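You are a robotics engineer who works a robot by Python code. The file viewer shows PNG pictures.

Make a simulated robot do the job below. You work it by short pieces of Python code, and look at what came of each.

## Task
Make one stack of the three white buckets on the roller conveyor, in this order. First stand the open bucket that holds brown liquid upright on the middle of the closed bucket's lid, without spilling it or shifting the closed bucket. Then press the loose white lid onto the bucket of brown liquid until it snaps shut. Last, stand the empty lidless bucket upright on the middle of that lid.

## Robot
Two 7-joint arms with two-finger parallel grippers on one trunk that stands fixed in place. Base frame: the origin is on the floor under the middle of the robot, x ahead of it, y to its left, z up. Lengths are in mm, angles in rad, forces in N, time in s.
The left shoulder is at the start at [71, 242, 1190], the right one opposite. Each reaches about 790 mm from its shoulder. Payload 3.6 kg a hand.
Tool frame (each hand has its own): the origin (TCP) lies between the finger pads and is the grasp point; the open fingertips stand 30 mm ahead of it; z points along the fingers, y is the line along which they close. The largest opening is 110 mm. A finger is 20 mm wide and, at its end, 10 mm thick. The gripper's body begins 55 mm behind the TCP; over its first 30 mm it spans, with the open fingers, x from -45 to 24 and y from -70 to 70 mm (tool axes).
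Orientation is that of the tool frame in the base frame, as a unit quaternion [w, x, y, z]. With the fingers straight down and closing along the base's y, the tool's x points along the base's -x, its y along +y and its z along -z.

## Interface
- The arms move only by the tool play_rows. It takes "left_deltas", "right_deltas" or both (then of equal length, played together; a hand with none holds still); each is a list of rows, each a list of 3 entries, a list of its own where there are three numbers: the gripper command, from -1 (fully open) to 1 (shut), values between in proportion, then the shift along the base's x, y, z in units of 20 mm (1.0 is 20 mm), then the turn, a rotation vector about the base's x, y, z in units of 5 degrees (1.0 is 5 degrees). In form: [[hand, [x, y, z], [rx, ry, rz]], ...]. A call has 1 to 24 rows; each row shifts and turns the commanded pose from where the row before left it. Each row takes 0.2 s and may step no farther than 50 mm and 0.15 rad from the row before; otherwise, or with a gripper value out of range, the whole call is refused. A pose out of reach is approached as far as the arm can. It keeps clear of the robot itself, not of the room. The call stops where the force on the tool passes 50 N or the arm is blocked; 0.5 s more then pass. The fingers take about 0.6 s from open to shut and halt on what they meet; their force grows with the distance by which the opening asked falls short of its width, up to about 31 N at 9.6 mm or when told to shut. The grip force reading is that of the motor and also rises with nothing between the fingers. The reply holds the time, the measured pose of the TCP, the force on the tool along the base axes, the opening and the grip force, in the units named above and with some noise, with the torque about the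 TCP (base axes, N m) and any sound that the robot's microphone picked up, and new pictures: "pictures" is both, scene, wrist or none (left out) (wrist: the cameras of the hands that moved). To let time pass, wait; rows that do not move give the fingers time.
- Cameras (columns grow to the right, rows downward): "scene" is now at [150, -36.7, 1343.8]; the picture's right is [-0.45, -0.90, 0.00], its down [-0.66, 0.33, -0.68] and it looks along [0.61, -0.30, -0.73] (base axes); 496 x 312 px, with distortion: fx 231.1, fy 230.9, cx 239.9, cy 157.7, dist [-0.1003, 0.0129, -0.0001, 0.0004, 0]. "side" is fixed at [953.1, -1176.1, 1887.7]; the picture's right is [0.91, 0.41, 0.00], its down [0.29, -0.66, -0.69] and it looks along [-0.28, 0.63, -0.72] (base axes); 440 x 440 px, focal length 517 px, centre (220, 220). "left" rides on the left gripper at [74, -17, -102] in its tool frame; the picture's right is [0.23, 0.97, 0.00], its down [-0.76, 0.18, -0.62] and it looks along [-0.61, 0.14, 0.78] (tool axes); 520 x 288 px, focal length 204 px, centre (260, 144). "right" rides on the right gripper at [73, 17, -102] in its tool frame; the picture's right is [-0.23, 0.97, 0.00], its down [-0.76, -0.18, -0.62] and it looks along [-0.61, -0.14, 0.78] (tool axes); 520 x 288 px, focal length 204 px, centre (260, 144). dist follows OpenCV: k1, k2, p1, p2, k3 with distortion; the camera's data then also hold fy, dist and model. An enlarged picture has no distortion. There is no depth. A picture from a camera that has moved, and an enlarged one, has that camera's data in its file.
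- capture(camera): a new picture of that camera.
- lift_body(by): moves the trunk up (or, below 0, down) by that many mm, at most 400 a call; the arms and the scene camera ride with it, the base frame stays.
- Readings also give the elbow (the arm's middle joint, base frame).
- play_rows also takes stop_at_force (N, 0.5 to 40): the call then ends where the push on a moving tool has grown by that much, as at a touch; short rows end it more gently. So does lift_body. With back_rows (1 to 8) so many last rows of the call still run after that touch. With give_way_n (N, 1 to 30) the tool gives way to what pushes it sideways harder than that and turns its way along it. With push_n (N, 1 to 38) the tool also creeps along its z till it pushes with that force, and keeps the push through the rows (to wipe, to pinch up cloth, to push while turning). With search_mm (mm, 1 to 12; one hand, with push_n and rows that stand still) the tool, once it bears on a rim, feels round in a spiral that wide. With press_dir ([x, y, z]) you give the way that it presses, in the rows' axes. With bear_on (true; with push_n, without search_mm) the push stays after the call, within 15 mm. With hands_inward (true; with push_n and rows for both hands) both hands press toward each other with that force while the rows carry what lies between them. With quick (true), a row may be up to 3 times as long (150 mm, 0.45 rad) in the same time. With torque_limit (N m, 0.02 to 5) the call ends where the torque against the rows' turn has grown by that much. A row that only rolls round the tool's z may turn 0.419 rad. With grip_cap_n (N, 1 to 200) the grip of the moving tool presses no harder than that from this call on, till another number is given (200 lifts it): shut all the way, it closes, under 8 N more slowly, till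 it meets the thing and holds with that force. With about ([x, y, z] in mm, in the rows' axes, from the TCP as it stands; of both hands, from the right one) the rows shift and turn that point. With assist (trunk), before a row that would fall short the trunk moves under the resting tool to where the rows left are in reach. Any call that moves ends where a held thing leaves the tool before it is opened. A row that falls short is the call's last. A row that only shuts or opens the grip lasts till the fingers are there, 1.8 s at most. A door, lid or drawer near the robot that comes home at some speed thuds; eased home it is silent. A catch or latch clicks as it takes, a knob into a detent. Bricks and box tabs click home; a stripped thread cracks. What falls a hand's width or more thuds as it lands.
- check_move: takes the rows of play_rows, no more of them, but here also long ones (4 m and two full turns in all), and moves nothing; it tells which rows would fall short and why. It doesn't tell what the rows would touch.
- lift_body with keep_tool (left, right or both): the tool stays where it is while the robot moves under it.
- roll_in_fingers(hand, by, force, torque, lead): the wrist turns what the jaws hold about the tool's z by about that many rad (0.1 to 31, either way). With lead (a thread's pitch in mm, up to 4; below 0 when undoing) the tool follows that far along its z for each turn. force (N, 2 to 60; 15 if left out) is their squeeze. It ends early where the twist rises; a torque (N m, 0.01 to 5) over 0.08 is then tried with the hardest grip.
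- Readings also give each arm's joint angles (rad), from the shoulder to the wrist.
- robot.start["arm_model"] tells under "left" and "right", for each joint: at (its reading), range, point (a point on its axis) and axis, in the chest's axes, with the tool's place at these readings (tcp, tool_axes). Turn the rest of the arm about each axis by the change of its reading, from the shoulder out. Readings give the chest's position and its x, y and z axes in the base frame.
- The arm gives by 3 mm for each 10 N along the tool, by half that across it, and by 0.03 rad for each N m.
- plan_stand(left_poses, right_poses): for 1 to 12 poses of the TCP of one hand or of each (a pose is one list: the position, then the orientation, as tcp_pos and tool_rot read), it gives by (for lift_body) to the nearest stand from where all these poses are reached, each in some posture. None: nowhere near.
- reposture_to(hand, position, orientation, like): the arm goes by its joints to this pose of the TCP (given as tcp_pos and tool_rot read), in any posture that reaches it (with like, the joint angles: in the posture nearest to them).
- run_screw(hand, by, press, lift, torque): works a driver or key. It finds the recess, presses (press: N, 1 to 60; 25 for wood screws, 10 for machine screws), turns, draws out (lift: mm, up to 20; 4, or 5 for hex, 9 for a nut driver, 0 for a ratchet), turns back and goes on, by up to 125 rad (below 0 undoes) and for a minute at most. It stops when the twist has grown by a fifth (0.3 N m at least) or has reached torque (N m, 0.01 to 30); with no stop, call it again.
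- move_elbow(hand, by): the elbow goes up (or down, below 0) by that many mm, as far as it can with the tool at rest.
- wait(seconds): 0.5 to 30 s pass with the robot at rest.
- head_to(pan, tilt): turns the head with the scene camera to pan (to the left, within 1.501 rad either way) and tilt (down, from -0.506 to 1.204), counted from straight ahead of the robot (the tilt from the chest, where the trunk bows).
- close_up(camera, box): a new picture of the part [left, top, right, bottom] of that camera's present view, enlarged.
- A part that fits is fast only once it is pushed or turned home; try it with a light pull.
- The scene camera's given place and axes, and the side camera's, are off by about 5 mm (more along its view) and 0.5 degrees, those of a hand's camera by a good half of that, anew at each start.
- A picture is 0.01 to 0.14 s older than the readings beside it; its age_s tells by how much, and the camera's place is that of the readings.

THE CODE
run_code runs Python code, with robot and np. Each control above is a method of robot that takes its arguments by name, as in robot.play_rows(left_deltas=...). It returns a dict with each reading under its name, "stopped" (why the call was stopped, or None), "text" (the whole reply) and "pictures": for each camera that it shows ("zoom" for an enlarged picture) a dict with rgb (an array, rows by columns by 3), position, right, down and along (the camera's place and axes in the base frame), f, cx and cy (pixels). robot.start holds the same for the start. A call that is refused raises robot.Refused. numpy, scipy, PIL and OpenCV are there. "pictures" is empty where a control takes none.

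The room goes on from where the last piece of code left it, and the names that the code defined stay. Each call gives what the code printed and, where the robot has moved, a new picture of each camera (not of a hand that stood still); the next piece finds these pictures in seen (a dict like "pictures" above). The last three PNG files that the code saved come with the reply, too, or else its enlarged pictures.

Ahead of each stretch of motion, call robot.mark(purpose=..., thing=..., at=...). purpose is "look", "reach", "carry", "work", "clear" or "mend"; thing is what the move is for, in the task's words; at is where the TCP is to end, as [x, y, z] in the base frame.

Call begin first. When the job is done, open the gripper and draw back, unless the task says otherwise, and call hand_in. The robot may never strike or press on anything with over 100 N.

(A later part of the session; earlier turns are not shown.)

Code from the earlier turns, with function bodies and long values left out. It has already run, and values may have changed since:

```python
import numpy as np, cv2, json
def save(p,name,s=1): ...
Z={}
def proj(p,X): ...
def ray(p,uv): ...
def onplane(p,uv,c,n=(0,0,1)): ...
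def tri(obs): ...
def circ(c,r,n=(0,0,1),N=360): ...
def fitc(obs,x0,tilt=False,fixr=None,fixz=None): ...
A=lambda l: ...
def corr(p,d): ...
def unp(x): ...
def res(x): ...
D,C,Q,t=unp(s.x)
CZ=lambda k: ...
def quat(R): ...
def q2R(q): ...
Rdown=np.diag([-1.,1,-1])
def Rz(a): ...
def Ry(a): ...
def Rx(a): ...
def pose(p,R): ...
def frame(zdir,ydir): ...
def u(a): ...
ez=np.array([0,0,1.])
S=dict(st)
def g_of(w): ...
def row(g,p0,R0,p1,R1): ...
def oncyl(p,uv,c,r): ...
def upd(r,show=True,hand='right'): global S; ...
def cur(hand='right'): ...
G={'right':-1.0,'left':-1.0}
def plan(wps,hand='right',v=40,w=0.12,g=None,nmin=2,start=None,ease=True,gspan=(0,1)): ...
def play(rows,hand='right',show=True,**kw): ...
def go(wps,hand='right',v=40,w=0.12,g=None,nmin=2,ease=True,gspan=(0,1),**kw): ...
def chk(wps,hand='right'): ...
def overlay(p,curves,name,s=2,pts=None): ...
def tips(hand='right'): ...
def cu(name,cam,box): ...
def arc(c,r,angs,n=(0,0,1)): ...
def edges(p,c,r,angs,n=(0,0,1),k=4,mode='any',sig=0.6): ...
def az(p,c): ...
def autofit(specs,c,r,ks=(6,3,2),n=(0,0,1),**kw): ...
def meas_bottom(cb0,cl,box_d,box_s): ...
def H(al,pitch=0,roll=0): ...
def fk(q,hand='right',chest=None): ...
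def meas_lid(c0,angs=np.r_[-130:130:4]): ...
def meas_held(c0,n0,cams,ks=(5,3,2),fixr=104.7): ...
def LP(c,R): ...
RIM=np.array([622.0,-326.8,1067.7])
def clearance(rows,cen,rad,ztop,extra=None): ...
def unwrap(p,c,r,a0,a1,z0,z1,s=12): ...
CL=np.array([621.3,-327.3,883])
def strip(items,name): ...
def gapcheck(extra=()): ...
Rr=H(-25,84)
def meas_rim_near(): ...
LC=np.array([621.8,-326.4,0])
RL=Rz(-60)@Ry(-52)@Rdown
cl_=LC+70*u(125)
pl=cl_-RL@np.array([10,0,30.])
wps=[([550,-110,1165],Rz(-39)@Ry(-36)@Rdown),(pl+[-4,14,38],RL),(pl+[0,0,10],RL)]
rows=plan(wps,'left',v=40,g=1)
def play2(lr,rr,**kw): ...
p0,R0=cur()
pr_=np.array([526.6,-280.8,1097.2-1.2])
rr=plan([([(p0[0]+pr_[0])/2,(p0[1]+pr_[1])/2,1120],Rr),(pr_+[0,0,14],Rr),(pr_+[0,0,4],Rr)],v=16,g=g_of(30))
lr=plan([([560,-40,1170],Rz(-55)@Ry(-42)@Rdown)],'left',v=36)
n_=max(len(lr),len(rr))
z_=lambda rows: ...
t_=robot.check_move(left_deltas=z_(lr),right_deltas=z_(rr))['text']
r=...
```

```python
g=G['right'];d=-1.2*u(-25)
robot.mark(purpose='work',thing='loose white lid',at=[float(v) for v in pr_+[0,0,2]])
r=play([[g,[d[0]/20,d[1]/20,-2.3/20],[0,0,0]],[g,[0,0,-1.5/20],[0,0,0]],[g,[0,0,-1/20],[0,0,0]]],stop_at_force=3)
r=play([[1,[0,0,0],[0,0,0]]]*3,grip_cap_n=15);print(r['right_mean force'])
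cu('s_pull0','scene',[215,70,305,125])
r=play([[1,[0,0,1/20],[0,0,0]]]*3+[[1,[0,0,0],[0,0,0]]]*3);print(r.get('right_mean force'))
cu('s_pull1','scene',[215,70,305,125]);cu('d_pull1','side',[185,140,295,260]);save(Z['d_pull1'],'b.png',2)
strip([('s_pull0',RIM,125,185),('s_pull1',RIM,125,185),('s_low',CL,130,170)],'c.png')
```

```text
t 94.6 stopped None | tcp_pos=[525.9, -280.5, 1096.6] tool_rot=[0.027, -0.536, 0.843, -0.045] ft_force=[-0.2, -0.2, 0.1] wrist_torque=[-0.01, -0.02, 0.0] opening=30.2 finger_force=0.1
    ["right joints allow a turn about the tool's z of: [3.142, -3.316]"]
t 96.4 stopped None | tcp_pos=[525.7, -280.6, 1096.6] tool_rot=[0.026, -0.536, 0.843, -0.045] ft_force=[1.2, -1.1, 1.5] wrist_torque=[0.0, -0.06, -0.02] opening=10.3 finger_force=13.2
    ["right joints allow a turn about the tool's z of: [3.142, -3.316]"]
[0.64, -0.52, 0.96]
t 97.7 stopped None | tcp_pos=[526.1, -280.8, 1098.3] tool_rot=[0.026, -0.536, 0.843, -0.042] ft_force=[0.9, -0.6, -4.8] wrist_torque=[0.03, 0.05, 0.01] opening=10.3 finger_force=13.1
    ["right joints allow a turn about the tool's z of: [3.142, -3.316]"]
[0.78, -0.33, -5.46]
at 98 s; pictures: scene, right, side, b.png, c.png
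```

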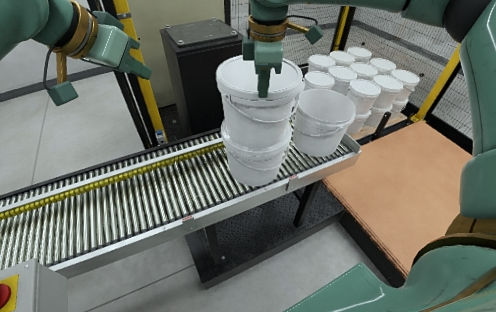

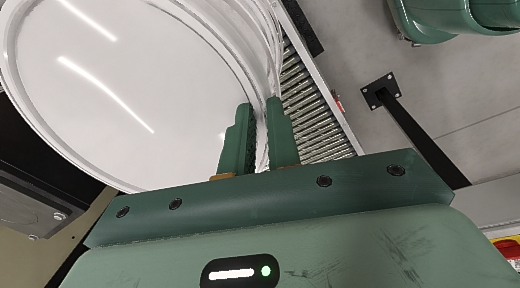

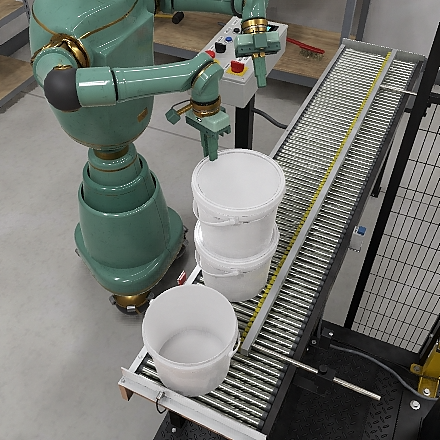

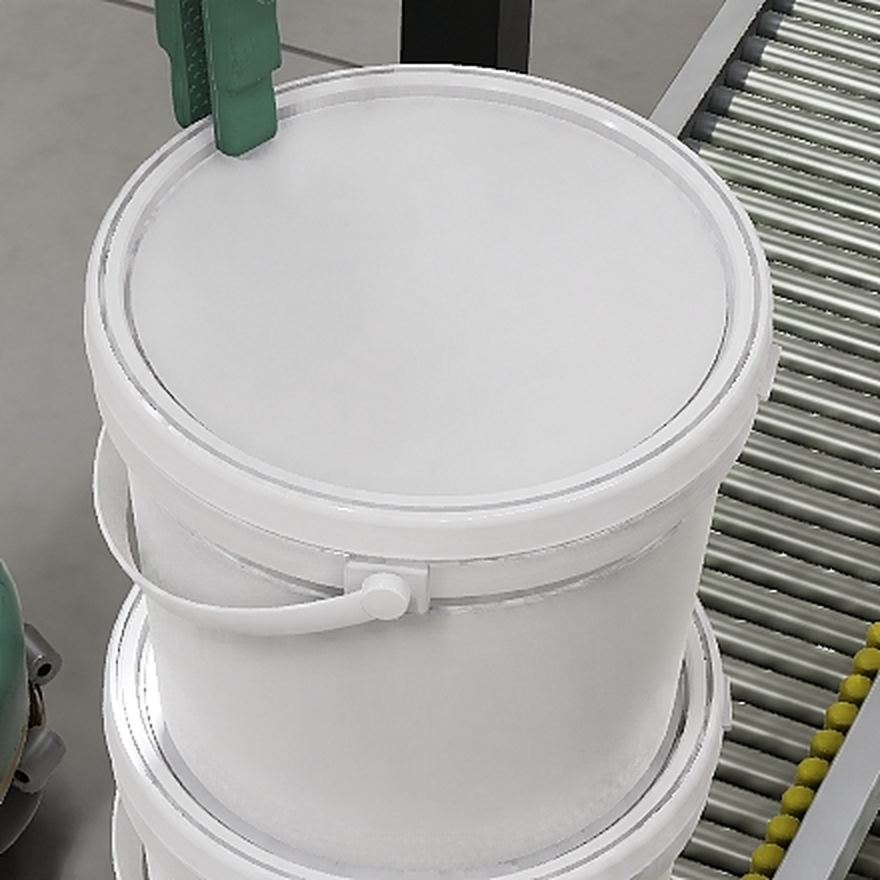

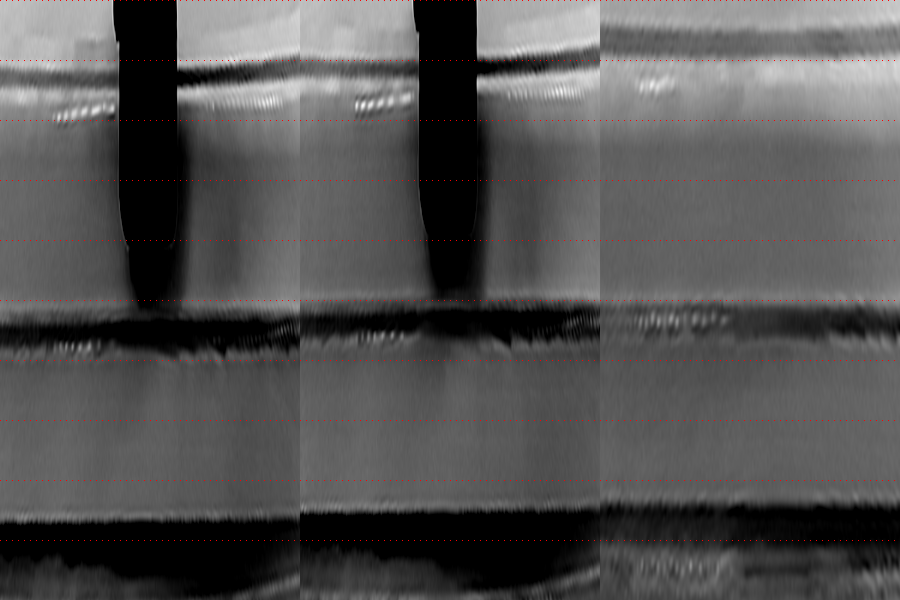

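```python
robot.mark(purpose='clear',thing='loose white lid',at=[float(v) for v in cur()[0]+[0,0,-1.5]])
r=play([[1,[0,0,-1.3/20],[0,0,0]],[1,[0,0,-1.2/20],[0,0,0]],[g_of(34),[0,0,0],[0,0,0]]])
cu('d_em','side',[130,278,255,403]);cu('s_em','scene',[285,80,365,165])
pd2,ps2=CZ('d_em'),CZ('s_em')
EM,rt,nt,e,o3=autofit([(pd2,np.r_[108:150:3],'fall'),(pd2,np.r_[255:335:3],'rise'),(ps2,np.r_[-110:-40:3],'fall'),(ps2,np.r_[100:200:3],'any')],C['em'][:3],103,ks=(4,3,2),fixr=103);print(EM,rt,e)
hp=lambda a:np.array([EM[0],EM[1],861])+120*(np.cos(np.radians(a))*u(168)+np.sin(np.radians(a))*(np.cos(np.radians(30))*u(78)-0.5*ez))
overlay(ps2,[circ(EM,103,N=90),np.array([hp(a) for a in range(0,120,4)]),np.array([EM+112*u(a)-ez*d for a in(127,137) for d in range(0,39,2)])],'a.png')
overlay(pd2,[circ(EM,103,N=90)],'b.png')
TOP=np.array([621.3,-326.5,1070.3])
for ang in (132,):
    Re=H(ang-180,86.5);pg=EM+102.5*u(ang);pg[2]=873
    pe=TOP+102.5*u(ang);pe[2]=873+369
    w=[([510,-300,1135],Rr),([490,-480,1110],Re),(pg-Re[:,2]*80,Re),(pg,Re),(pg+[-20,-5,150],Re),(pg+[-90,20,400],Re),(pe+[-20,-30,32],Re),(pe,Re),(pe+[-4,4,60],Re)]
    print(chk(w));print(chk(w[:4]))
    print(robot.plan_stand(right_poses=[pose(a,b) for a,b in w[2:]])['text'],robot.plan_stand(right_poses=[pose(a,b) for a,b in w[5:]])['text'])
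```

```text
t 98.6 stopped None | tcp_pos=[524.7, -280.6, 1097.0] tool_rot=[0.026, -0.537, 0.842, -0.043] ft_force=[0.0, 0.2, 0.1] wrist_torque=[-0.01, 0.02, 0.03] opening=34.3 finger_force=0.0
    ["right joints allow a turn about the tool's z of: [3.142, -3.316]"]
[ 631.3 -618.8  883.7] 103 0.57
right hand would fall short: row 4, 7, 8, 9 (row 4: joint 1, 5 at its end (1 is at the shoulder); short by 31.0 mm and 0.0 rad; another posture of the arm reaches the last pose; with assist the robot looks for a place from which the rows are in reach)
right hand would fall short: row 4 (row 4: joint 1, 5 at its end (1 is at the shoulder); short by 31.0 mm and 0.0 rad; another posture of the arm reaches the last pose; with assist the robot looks for a place from which the rows are in reach)
by: None by: 200.0
at 99 s; pictures: scene, right, side, a.png, b.png
```

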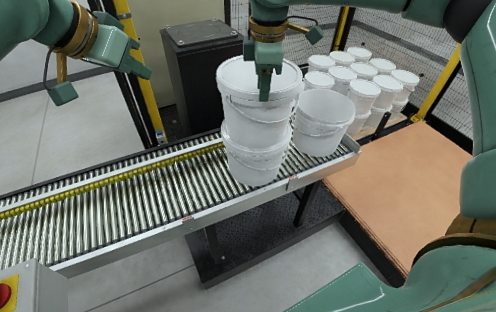

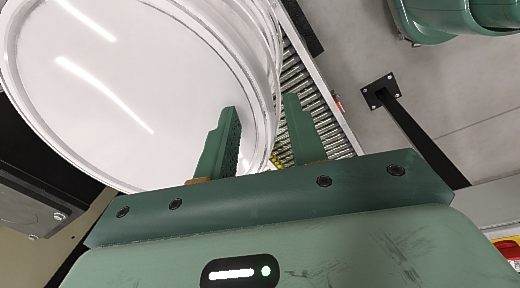

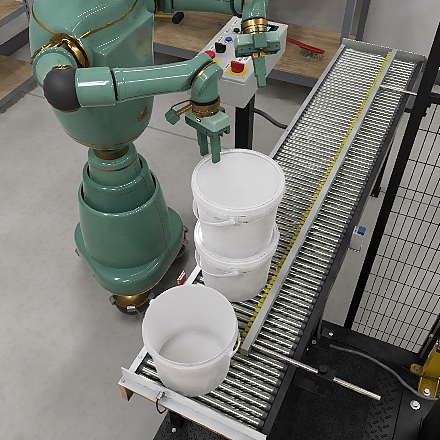

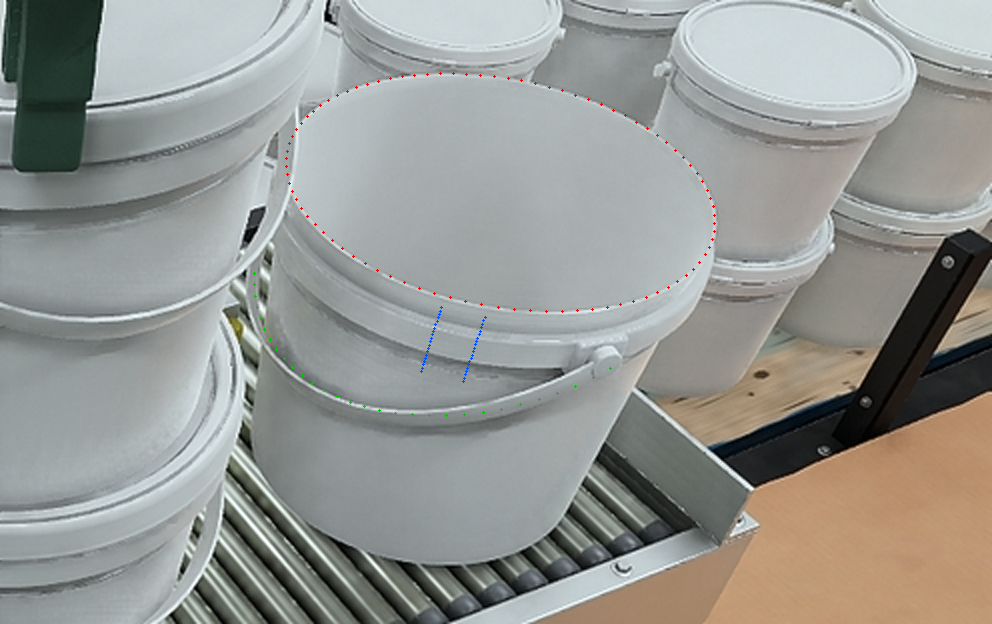

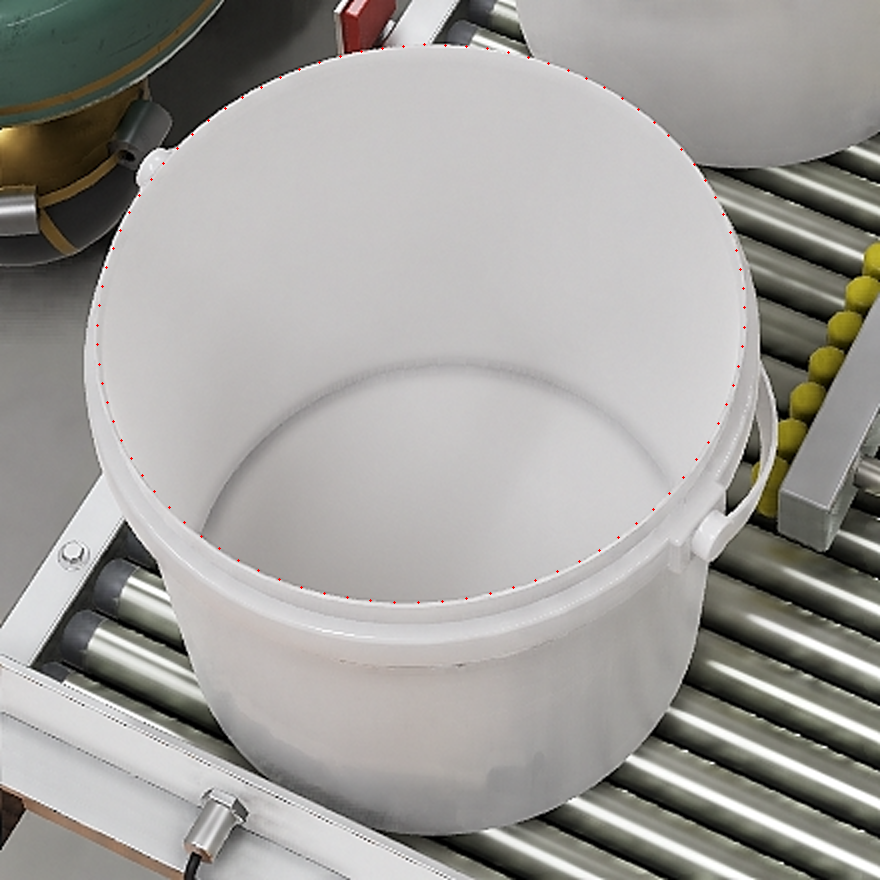

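```python
def chkrows(wps,**k):
    rows=plan(wps,**k);return len(rows),robot.check_move(right_deltas=rows[:24])['text']
def grasp_e(ang,tt):
    Re=H(ang-180,86.5)@Ry(tt);tipp=EM+100.7*u(ang);tipp[2]=844
    return tipp-30*Re[:,2],Re
for ang,tt in [(132,0),(132,10),(132,-10),(132,20),(132,-20),(138,0),(125,0)]:
    pg,Re=grasp_e(ang,tt);up=-H(ang-180,86.5)[:,2]
    w=[([520,-282,1125],Rr),([480,-470,1100],Re),(pg+up*80,Re),(pg,Re)]
    print(ang,tt,Re[:,2],chkrows(w,v=40))
pg,Re=grasp_e(132,0);up=-Re[:,2]
for via in ([430,-540,1060],[380,-560,1060],[350,-570,1040],[400,-560,980]):
    w=[([520,-282,1125],Rr),(via,Re),(pg+up*80,Re),(pg,Re)]
    print(via,chkrows(w,v=42))
```

```text
132 0 [ 0.041 -0.045 -0.998] (16, 'right hand would fall short: row 15, 16 (row 15: joint 1, 5 at its end (1 is at the shoulder); short by 20.0 mm and 0.0 rad; another posture of the arm reaches the last pose; with assist the robot looks for a place from which the rows are in reach)')
132 10 [-0.089 -0.161 -0.983] (16, 'right hand would fall short: row 14, 15, 16 (row 14: joint 1, 2, 5 at its end (1 is at the shoulder); short by 23.0 mm and 0.0 rad; another posture of the arm reaches the last pose; with assist the robot looks for a place from which the rows are in reach)')
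132 -10 [ 0.169  0.072 -0.983] (16, 'right hand would fall short: row 15, 16 (row 15: joint 1, 5 at its end (1 is at the shoulder); short by 11.0 mm and 0.0 rad; another posture of the arm reaches the last pose; with assist the robot looks for a place from which the rows are in reach)')
132 20 [-0.216 -0.271 -0.938] (16, 'right hand would fall short: row 13, 14, 15, 16 (row 13: joint 1, 2 at its end (1 is at the shoulder); short by 29.0 mm and 0.0 rad; the last pose is in reach with the trunk moved by -100.0 mm; with assist the robot looks for a place from which the rows are in reach)')
132 -20 [ 0.293  0.186 -0.938] (16, 'right hand would fall short: row 15, 16 (row 15: joint 1, 5 at its end (1 is at the shoulder); short by 17.0 mm and 0.0 rad; another posture of the arm reaches the last pose; with assist the robot looks for a place from which the rows are in reach)')
138 0 [ 0.045 -0.041 -0.998] (15, 'right hand would fall short: row 14, 15 (row 14: joint 1, 5 at its end (1 is at the shoulder); short by 13.0 mm and 0.0 rad; another posture of the arm reaches the last pose; with assist the robot looks for a place from which the rows are in reach)')
125 0 [ 0.035 -0.05  -0.998] (16, 'right hand would fall short: row 14, 15, 16 (row 14: joint 1, 5 at its end (1 is at the shoulder); short by 8.0 mm and 0.0 rad; another posture of the arm reaches the last pose; with assist the robot looks for a place from which the rows are in reach)')
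[430, -540, 1060] (19, 'right hand would fall short: row 18, 19 (row 18: joint 1, 5 at its end (1 is at the shoulder); short by 21.0 mm and 0.0 rad; another posture of the arm reaches the last pose; with assist the robot looks for a place from which the rows are in reach)')
[380, -560, 1060] (21, 'right hand would fall short: row 20, 21 (row 20: joint 1, 5 at its end (1 is at the shoulder); short by 20.0 mm and 0.0 rad; another posture of the arm reaches the last pose; with assist the robot looks for a place from which the rows are in reach)')
[350, -570, 1040] (22, 'every row is in reach')
[400, -560, 980] (20, 'right hand would fall short: row 19, 20 (row 19: joint 1, 5 at its end (1 is at the shoulder); short by 17.0 mm and 0.0 rad; another posture of the arm reaches the last pose; with assist the robot looks for a place from which the rows are in reach)')
at 99 s; pictures: scene, side
```

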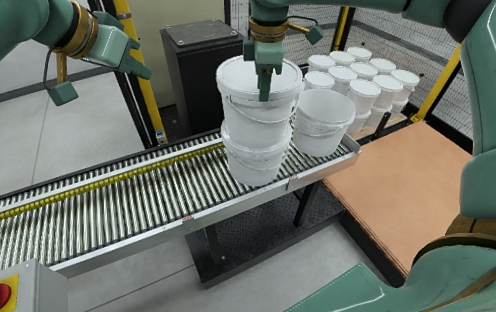

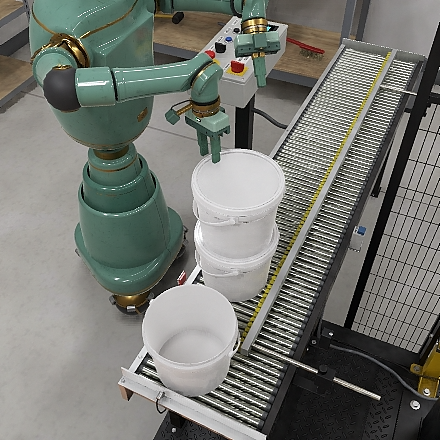

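```python
pg,Re=grasp_e(133,0);up=-Re[:,2];print(pg)
p0,R0=cur()
w=[(p0+[-1,0,24],R0),([505,-440,1125],H(-38,85)),([535,-530,1085],Re),(pg+up*135,Re)]
rows=plan(w,v=40,g=g_of(40));t_=robot.check_move(right_deltas=rows)['text'];cl_=clearance(rows,RIM,120,1076);print(len(rows),t_,cl_)
if 'every row' in t_ and min(cl_[2:])>8:
    robot.mark(purpose='reach',thing='empty lidless bucket',at=[float(v) for v in pg])
    r=play(rows,grip_cap_n=200)
    r=upd(robot.lift_body(by=-65));print(r['chest position'],r['chest axes'],r['left_elbow'],r['left_tcp_pos'],r['right_joint angles'])
    print(chk([(pg,Re)]))
    pr=robot.capture(camera='right')['pictures']['right']
    overlay(pr,[circ(EM,103,N=180),tips()],'a.png')
    cu('d_x','side',[130,235,270,375]);overlay(CZ('d_x'),[circ(EM,103,N=90),tips()],'b.png')
```

```text
[ 561.374 -543.813  873.944]
12 every row is in reach [9, 16, 16, 16, 21, 37, 58, 77, 69, 45, 35, 34]
t 101.6 stopped None | tcp_pos=[555.8, -536.8, 1008.7] tool_rot=[0.011, -0.367, 0.93, -0.028] ft_force=[-0.3, 0.5, -0.4] wrist_torque=[-0.05, -0.01, -0.02] opening=40.3 finger_force=0.1
    ["right joints allow a turn about the tool's z of: [3.491, -2.618]"]
t 103.0 stopped None | tcp_pos=[556.0, -538.6, 945.6] tool_rot=[0.011, -0.367, 0.93, -0.028] ft_force=[-0.6, -0.7, 0.3] wrist_torque=[-0.03, 0.0, -0.02] opening=40.3 finger_force=0.1
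[73.0, -0.5, 1128.6] [[0.9791, -0.0001, -0.2034], [0.0, 1.0, -0.0001], [0.2034, 0.0001, 0.9791]] [395.7, 314.8, 1143.0] [558.2, -41.0, 1107.0] [-0.817, 2.183, 0.599, 1.129, 2.459, -1.457, -0.377]
every row is in reach
at 103 s; pictures: scene, right, left, side, a.png, b.png
```

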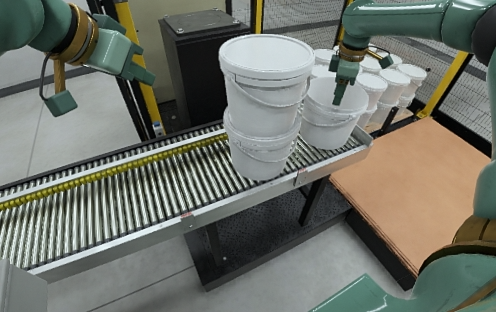

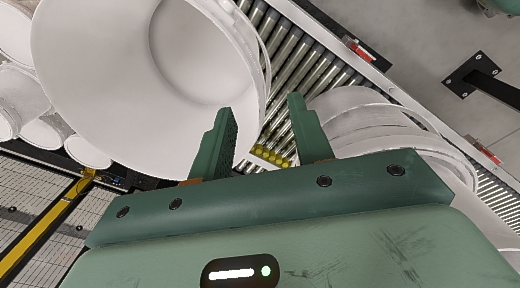

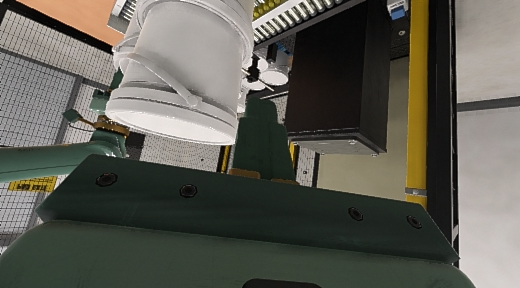

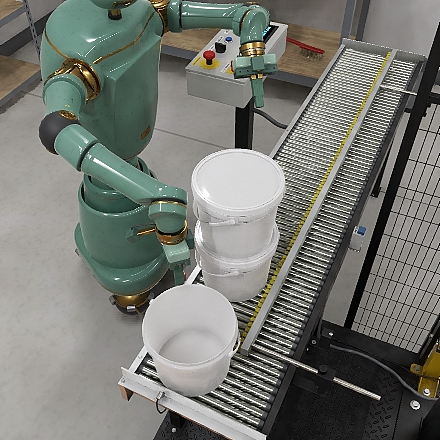

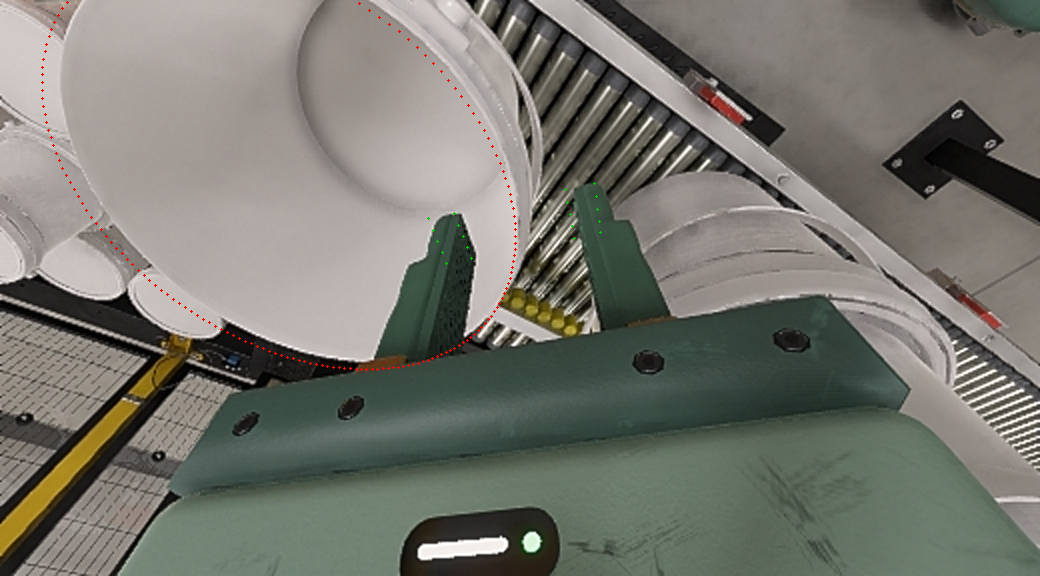

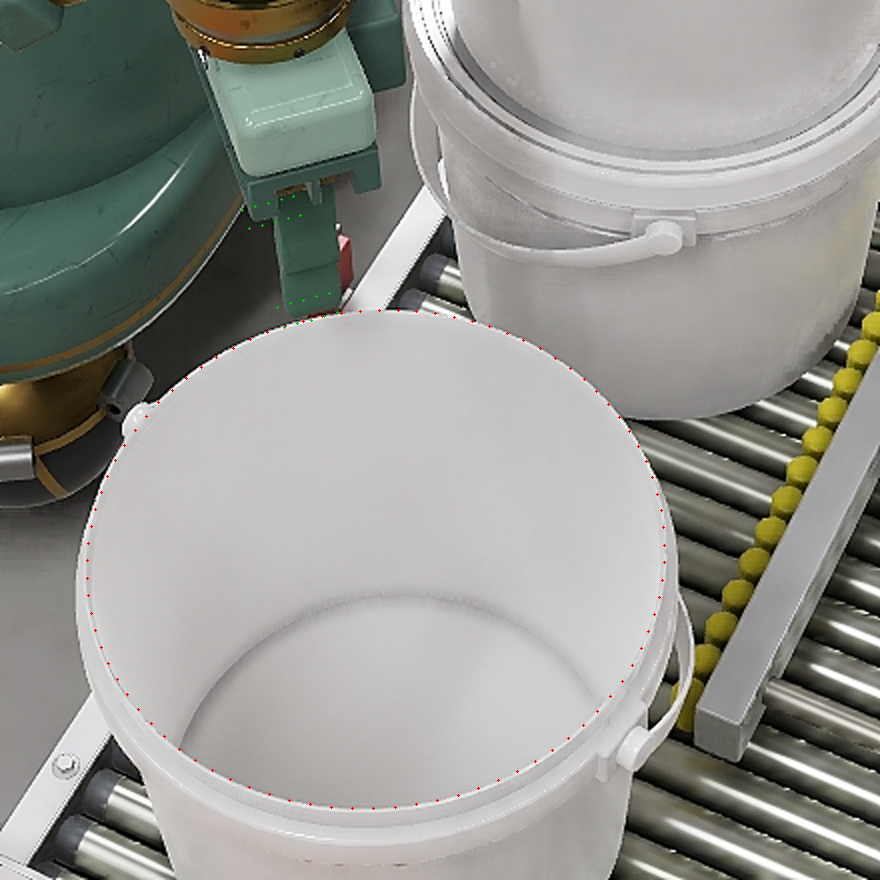

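```python
pg=EM+105.3*u(133);pg[2]=872
go([(pg,Re)],v=24,g=g_of(28))
r=play([[g_of(18),[0,0,0],[0,0,0]],[1,[0,0,0],[0,0,0]],[1,[0,0,0],[0,0,0]]]);print(r['right_joint angles'])
cu('d_x','side',[130,265,270,405]);pd2=CZ('d_x')
EM2,rt,nt,e,o3=autofit([(pd2,np.r_[100:118:3,150:160:3],'fall'),(pd2,np.r_[235:335:3],'rise')],EM,103,ks=(5,3,2),fixr=103,fixz=EM[2]);print(EM2,e)
overlay(pd2,[circ(EM,103,N=90),circ([EM[0],EM[1],701.6],91.8,N=90)],'a.png')
cu('r_x','right',[150,20,400,170]);save(Z['r_x'],'b.png',2)
```

```text
t 104.8 stopped None | tcp_pos=[559.6, -541.7, 870.2] tool_rot=[0.012, -0.366, 0.93, -0.03] ft_force=[0.7, 1.0, -0.1] wrist_torque=[0.0, -0.02, 0.02] opening=27.7 finger_force=0.1
    ["right joints allow a turn about the tool's z of: [3.665, -2.618]"]
t 105.8 stopped None | tcp_pos=[559.9, -541.7, 870.7] tool_rot=[0.011, -0.366, 0.93, -0.028] ft_force=[-0.4, -0.6, 0.9] wrist_torque=[0.03, 0.09, 0.02] opening=8.9 finger_force=31.2
    ["right joints allow a turn about the tool's z of: [3.665, -2.618]"]
[-1.018, 2.204, 0.627, 1.07, 2.421, -1.272, -0.468]
[ 628.2 -618.1  883.7] 0.46
at 106 s; pictures: scene, right, side, a.png, b.png
```

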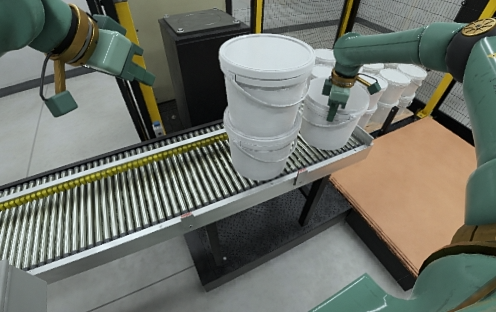

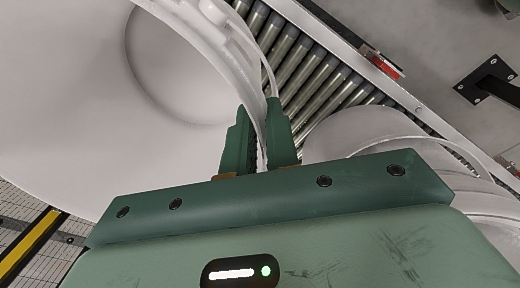

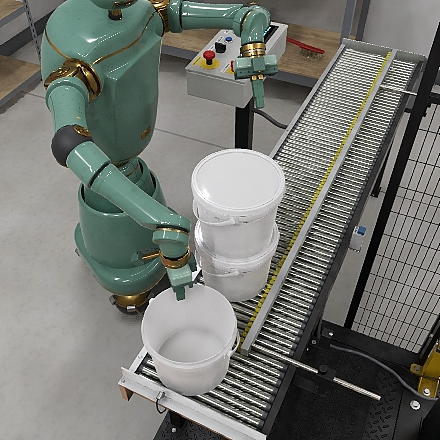

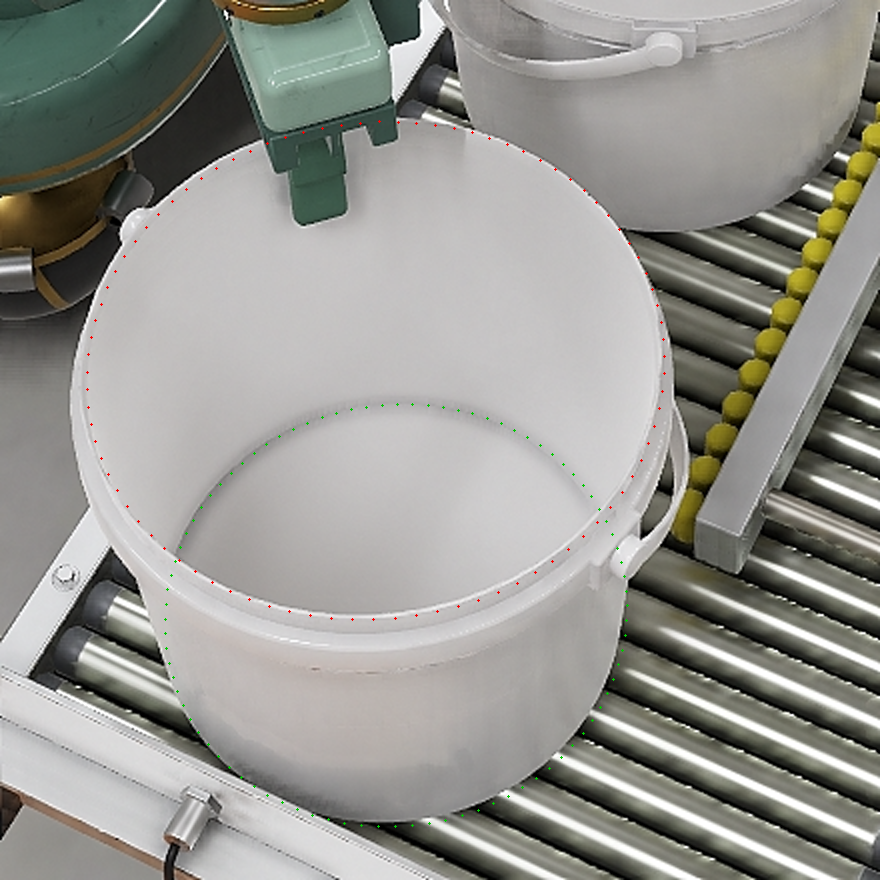

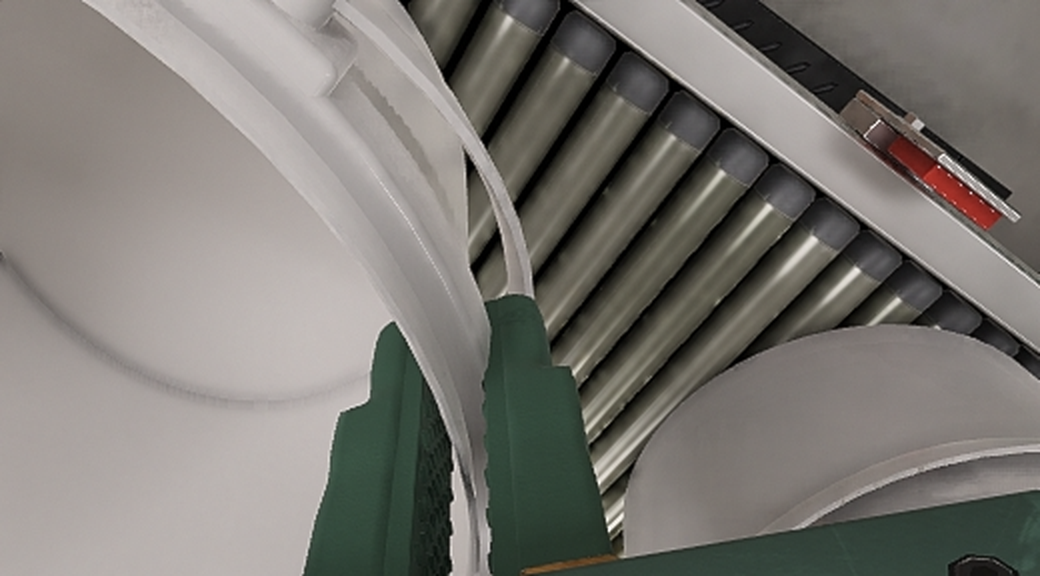

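```python
p0,R0=cur();em_b=R0.T@(np.array([EM2[0],EM2[1],701.8])-p0)
pe=TOP-R0@em_b;print(pe)
robot.mark(purpose='carry',thing='empty lidless bucket',at=[float(v) for v in pe])
w=[(p0+[-2,2,30],R0),(p0+[-14,2,80],R0),(p0+[-45,0,135],R0)]
print(chkrows(w,v=28))
r=go(w,v=28)
if not r['stopped'] and r['right_opening']>6:
    r=upd(robot.lift_body(by=265));print(r['chest position'],r['chest axes'],r['left_elbow'],r['left_tcp_pos'],r['right_joint angles'])
    p,R=cur();print(chkrows([([535,-400,p[2]+2],R0),(pe+[-2,-25,28],R0),(pe+[0,0,14],R0),(pe,R0),(pe+[0,0,60],R0)],v=30))
    cu('r_x','right',[150,20,400,170]);save(Z['r_x'],'b.png',2)
```

```text
[ 553.  -250.1 1239.2]
(8, 'every row is in reach')
t 107.7 stopped None | tcp_pos=[514.1, -541.2, 1005.1] tool_rot=[0.011, -0.367, 0.93, -0.027] ft_force=[0.5, -0.6, -2.7] wrist_torque=[0.14, 0.15, 0.0] opening=8.9 finger_force=31.2
    ["right joints allow a turn about the tool's z of: [3.491, -2.967]"]
t 111.9 stopped None | tcp_pos=[514.3, -540.1, 1268.5] tool_rot=[0.015, -0.366, 0.93, -0.031] ft_force=[-0.6, -0.1, -0.9] wrist_torque=[0.12, 0.11, 0.0] opening=8.9 finger_force=30.9
[10.6, -1.0, 1391.5] [[0.9996, 0.0, -0.0273], [0.0, 1.0, 0.0004], [0.0273, -0.0004, 0.9996]] [336.7, 287.5, 1407.4] [560.6, -42.7, 1369.9] [-0.948, 2.299, 0.553, 0.946, 2.644, -1.599, -0.424]
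(15, 'right hand would fall short: row 11, 12 (row 11: joint 1, 2 at its end (1 is at the shoulder); short by 8.0 mm and 0.0 rad; another posture of the arm reaches the last pose; with assist the robot looks for a place from which the rows are in reach)')
at 112 s; pictures: scene, right, left, side, b.png
```

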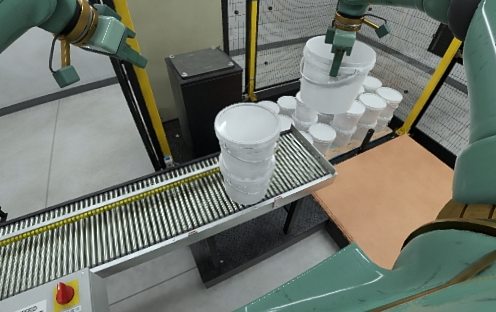

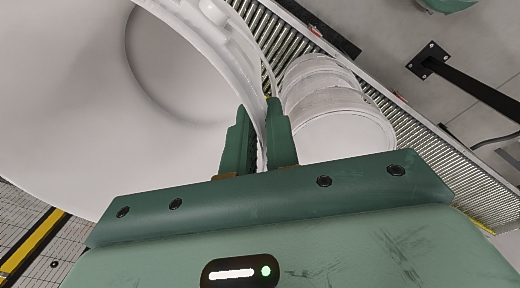

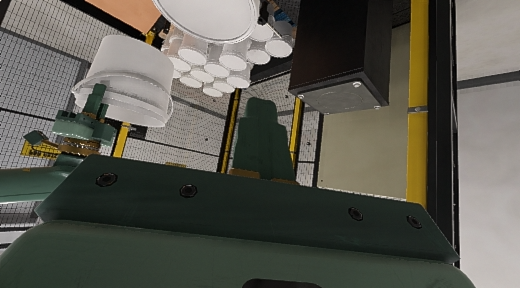

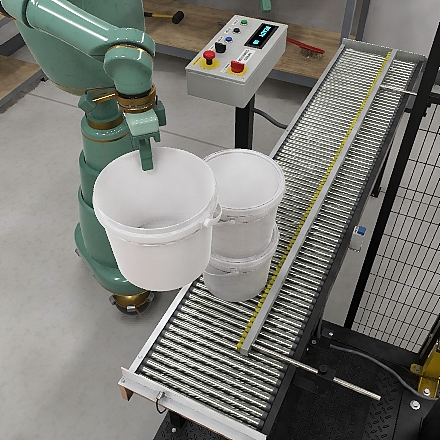

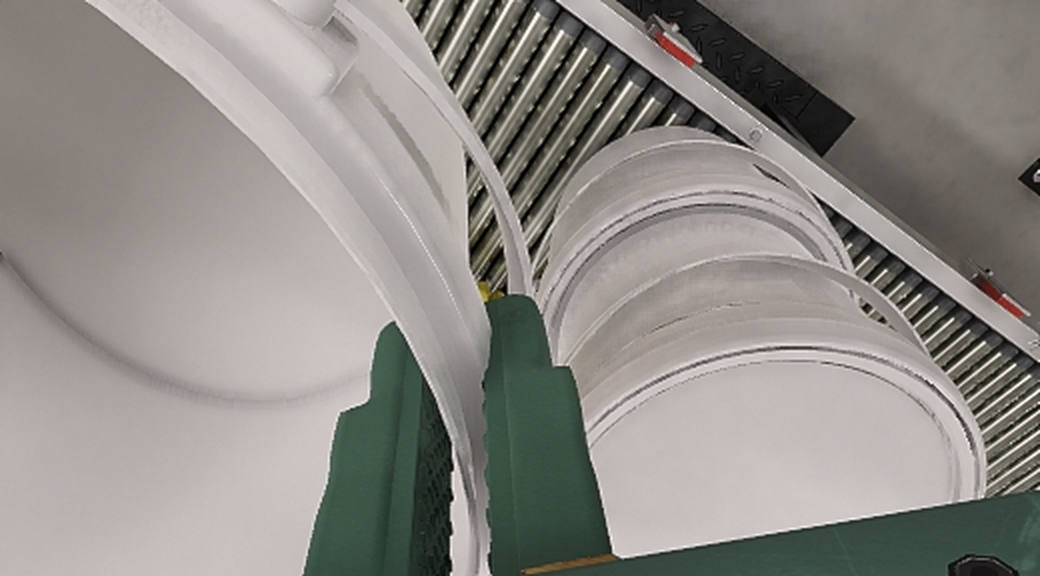

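```python
Rgr=R0.copy()
cu('s_top','scene',[205,92,290,160]);cu('d_top','side',[185,140,295,240])
def EP(b,R): return (np.array(b,float)-R@em_b,R)
best=None
for yaw in (45,55,65):
    Rf=Rz(yaw)@Rgr
    w=[EP([603,-470,1102],Rz(yaw*.55)@Rgr),EP(TOP+[-2,-22,28],Rf),EP(TOP+[0,0,14],Rf)]
    t_=chkrows(w+[EP(TOP-[0,0,20],Rf),EP(TOP+[0,0,65],Rf)],v=30,w=0.1);print(yaw,t_)
    if 'every row' in t_[1] and best is None: best=(yaw,w,Rf)
if best:
    yaw,w,Rf=best
    robot.mark(purpose='carry',thing='empty lidless bucket',at=[float(v) for v in EP(TOP,Rf)[0]])
    r=go(w,v=30,w=0.1);print(r['right_joint angles'],r['chest position'])
    cu('s_m','scene',[205,92,290,160]);cu('d_m','side',[185,140,295,240]);save(Z['s_m'],'a.png',2);save(Z['d_m'],'b.png',2)
```

```text
45 (15, 'every row is in reach')
55 (17, 'every row is in reach')
65 (19, 'every row is in reach')
t 114.5 stopped None | tcp_pos=[519.1, -321.9, 1254.3] tool_rot=[0.015, -0.694, 0.719, -0.023] ft_force=[0.3, -0.7, -2.3] wrist_torque=[0.0, 0.16, 0.0] opening=8.9 finger_force=30.5
    ["right joints allow a turn about the tool's z of: [3.665, -2.443]"]
[-0.922, 2.457, 0.717, 1.457, 2.487, -1.429, -0.637] [10.2, -0.7, 1391.6]
at 115 s; pictures: scene, right, side, a.png, b.png
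```

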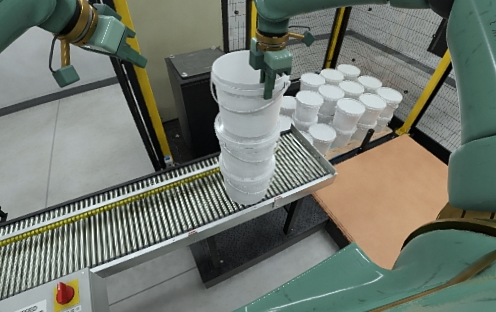

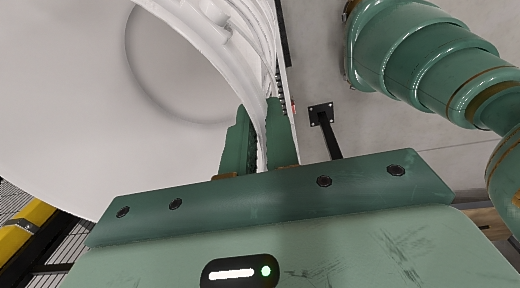

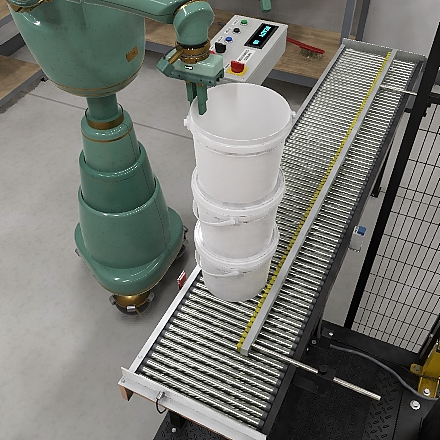

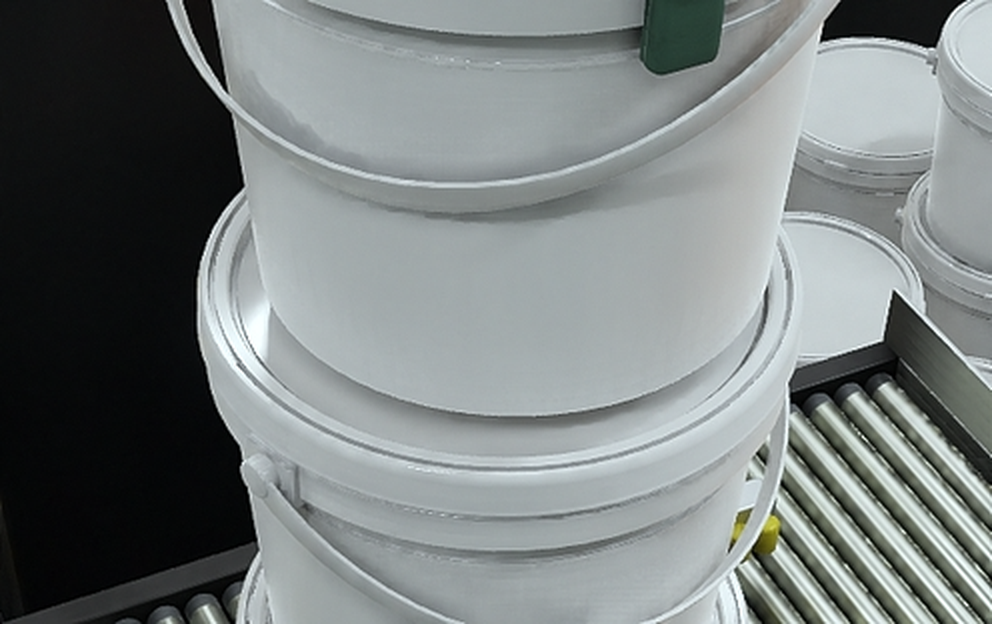

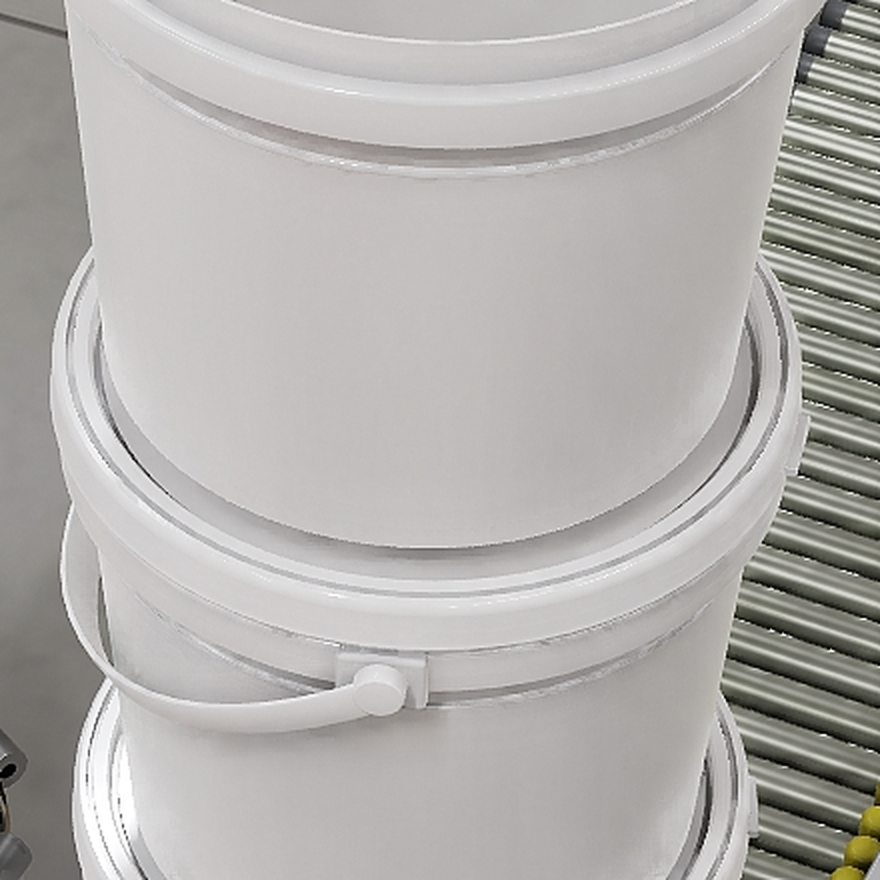

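```python
cb,rb,_,e=fitc([(CZ('d_m'),A([(135,430),(200,492),(300,535),(420,548),(540,535),(640,490),(700,435)])),(CZ('s_m'),A([(290,335),(350,380),(430,408),(520,416),(620,404),(700,368),(745,325)]))],[621,-327,1084,92],fixr=91.6);print(cb,e)
c1,cb=meas_bottom(cb,np.array([621.3,-326.5,1073.4]),[185,140,295,240],[205,92,290,160])
cu('d_t','side',[178,72,305,175]);cu('s_t','scene',[200,40,300,110]);pd2,ps2=CZ('d_t'),CZ('s_t')
ct,rt,nt,e,o3=autofit([(pd2,np.r_[60:120:4],'fall'),(pd2,np.r_[250:330:4],'rise'),(ps2,np.r_[0:60:4],'fall')],[cb[0],cb[1],cb[2]+181.5],103,ks=(6,4,2),fixr=103);print('rim',ct,rt,nt,e)
overlay(pd2,[circ(ct,103,N=90)],'c.png')
```

```text
[ 620.6 -331.2 1083. ] 0.96
lid [ 621.1 -326.2 1073.7] 104.7 0.35 bottom [ 621.4 -330.8 1083.2] 91.6 0.22
rim [ 621.7 -329.1 1264.5] 103 [0. 0. 1.] 0.8
at 115 s; pictures: a.png, b.png, c.png
```

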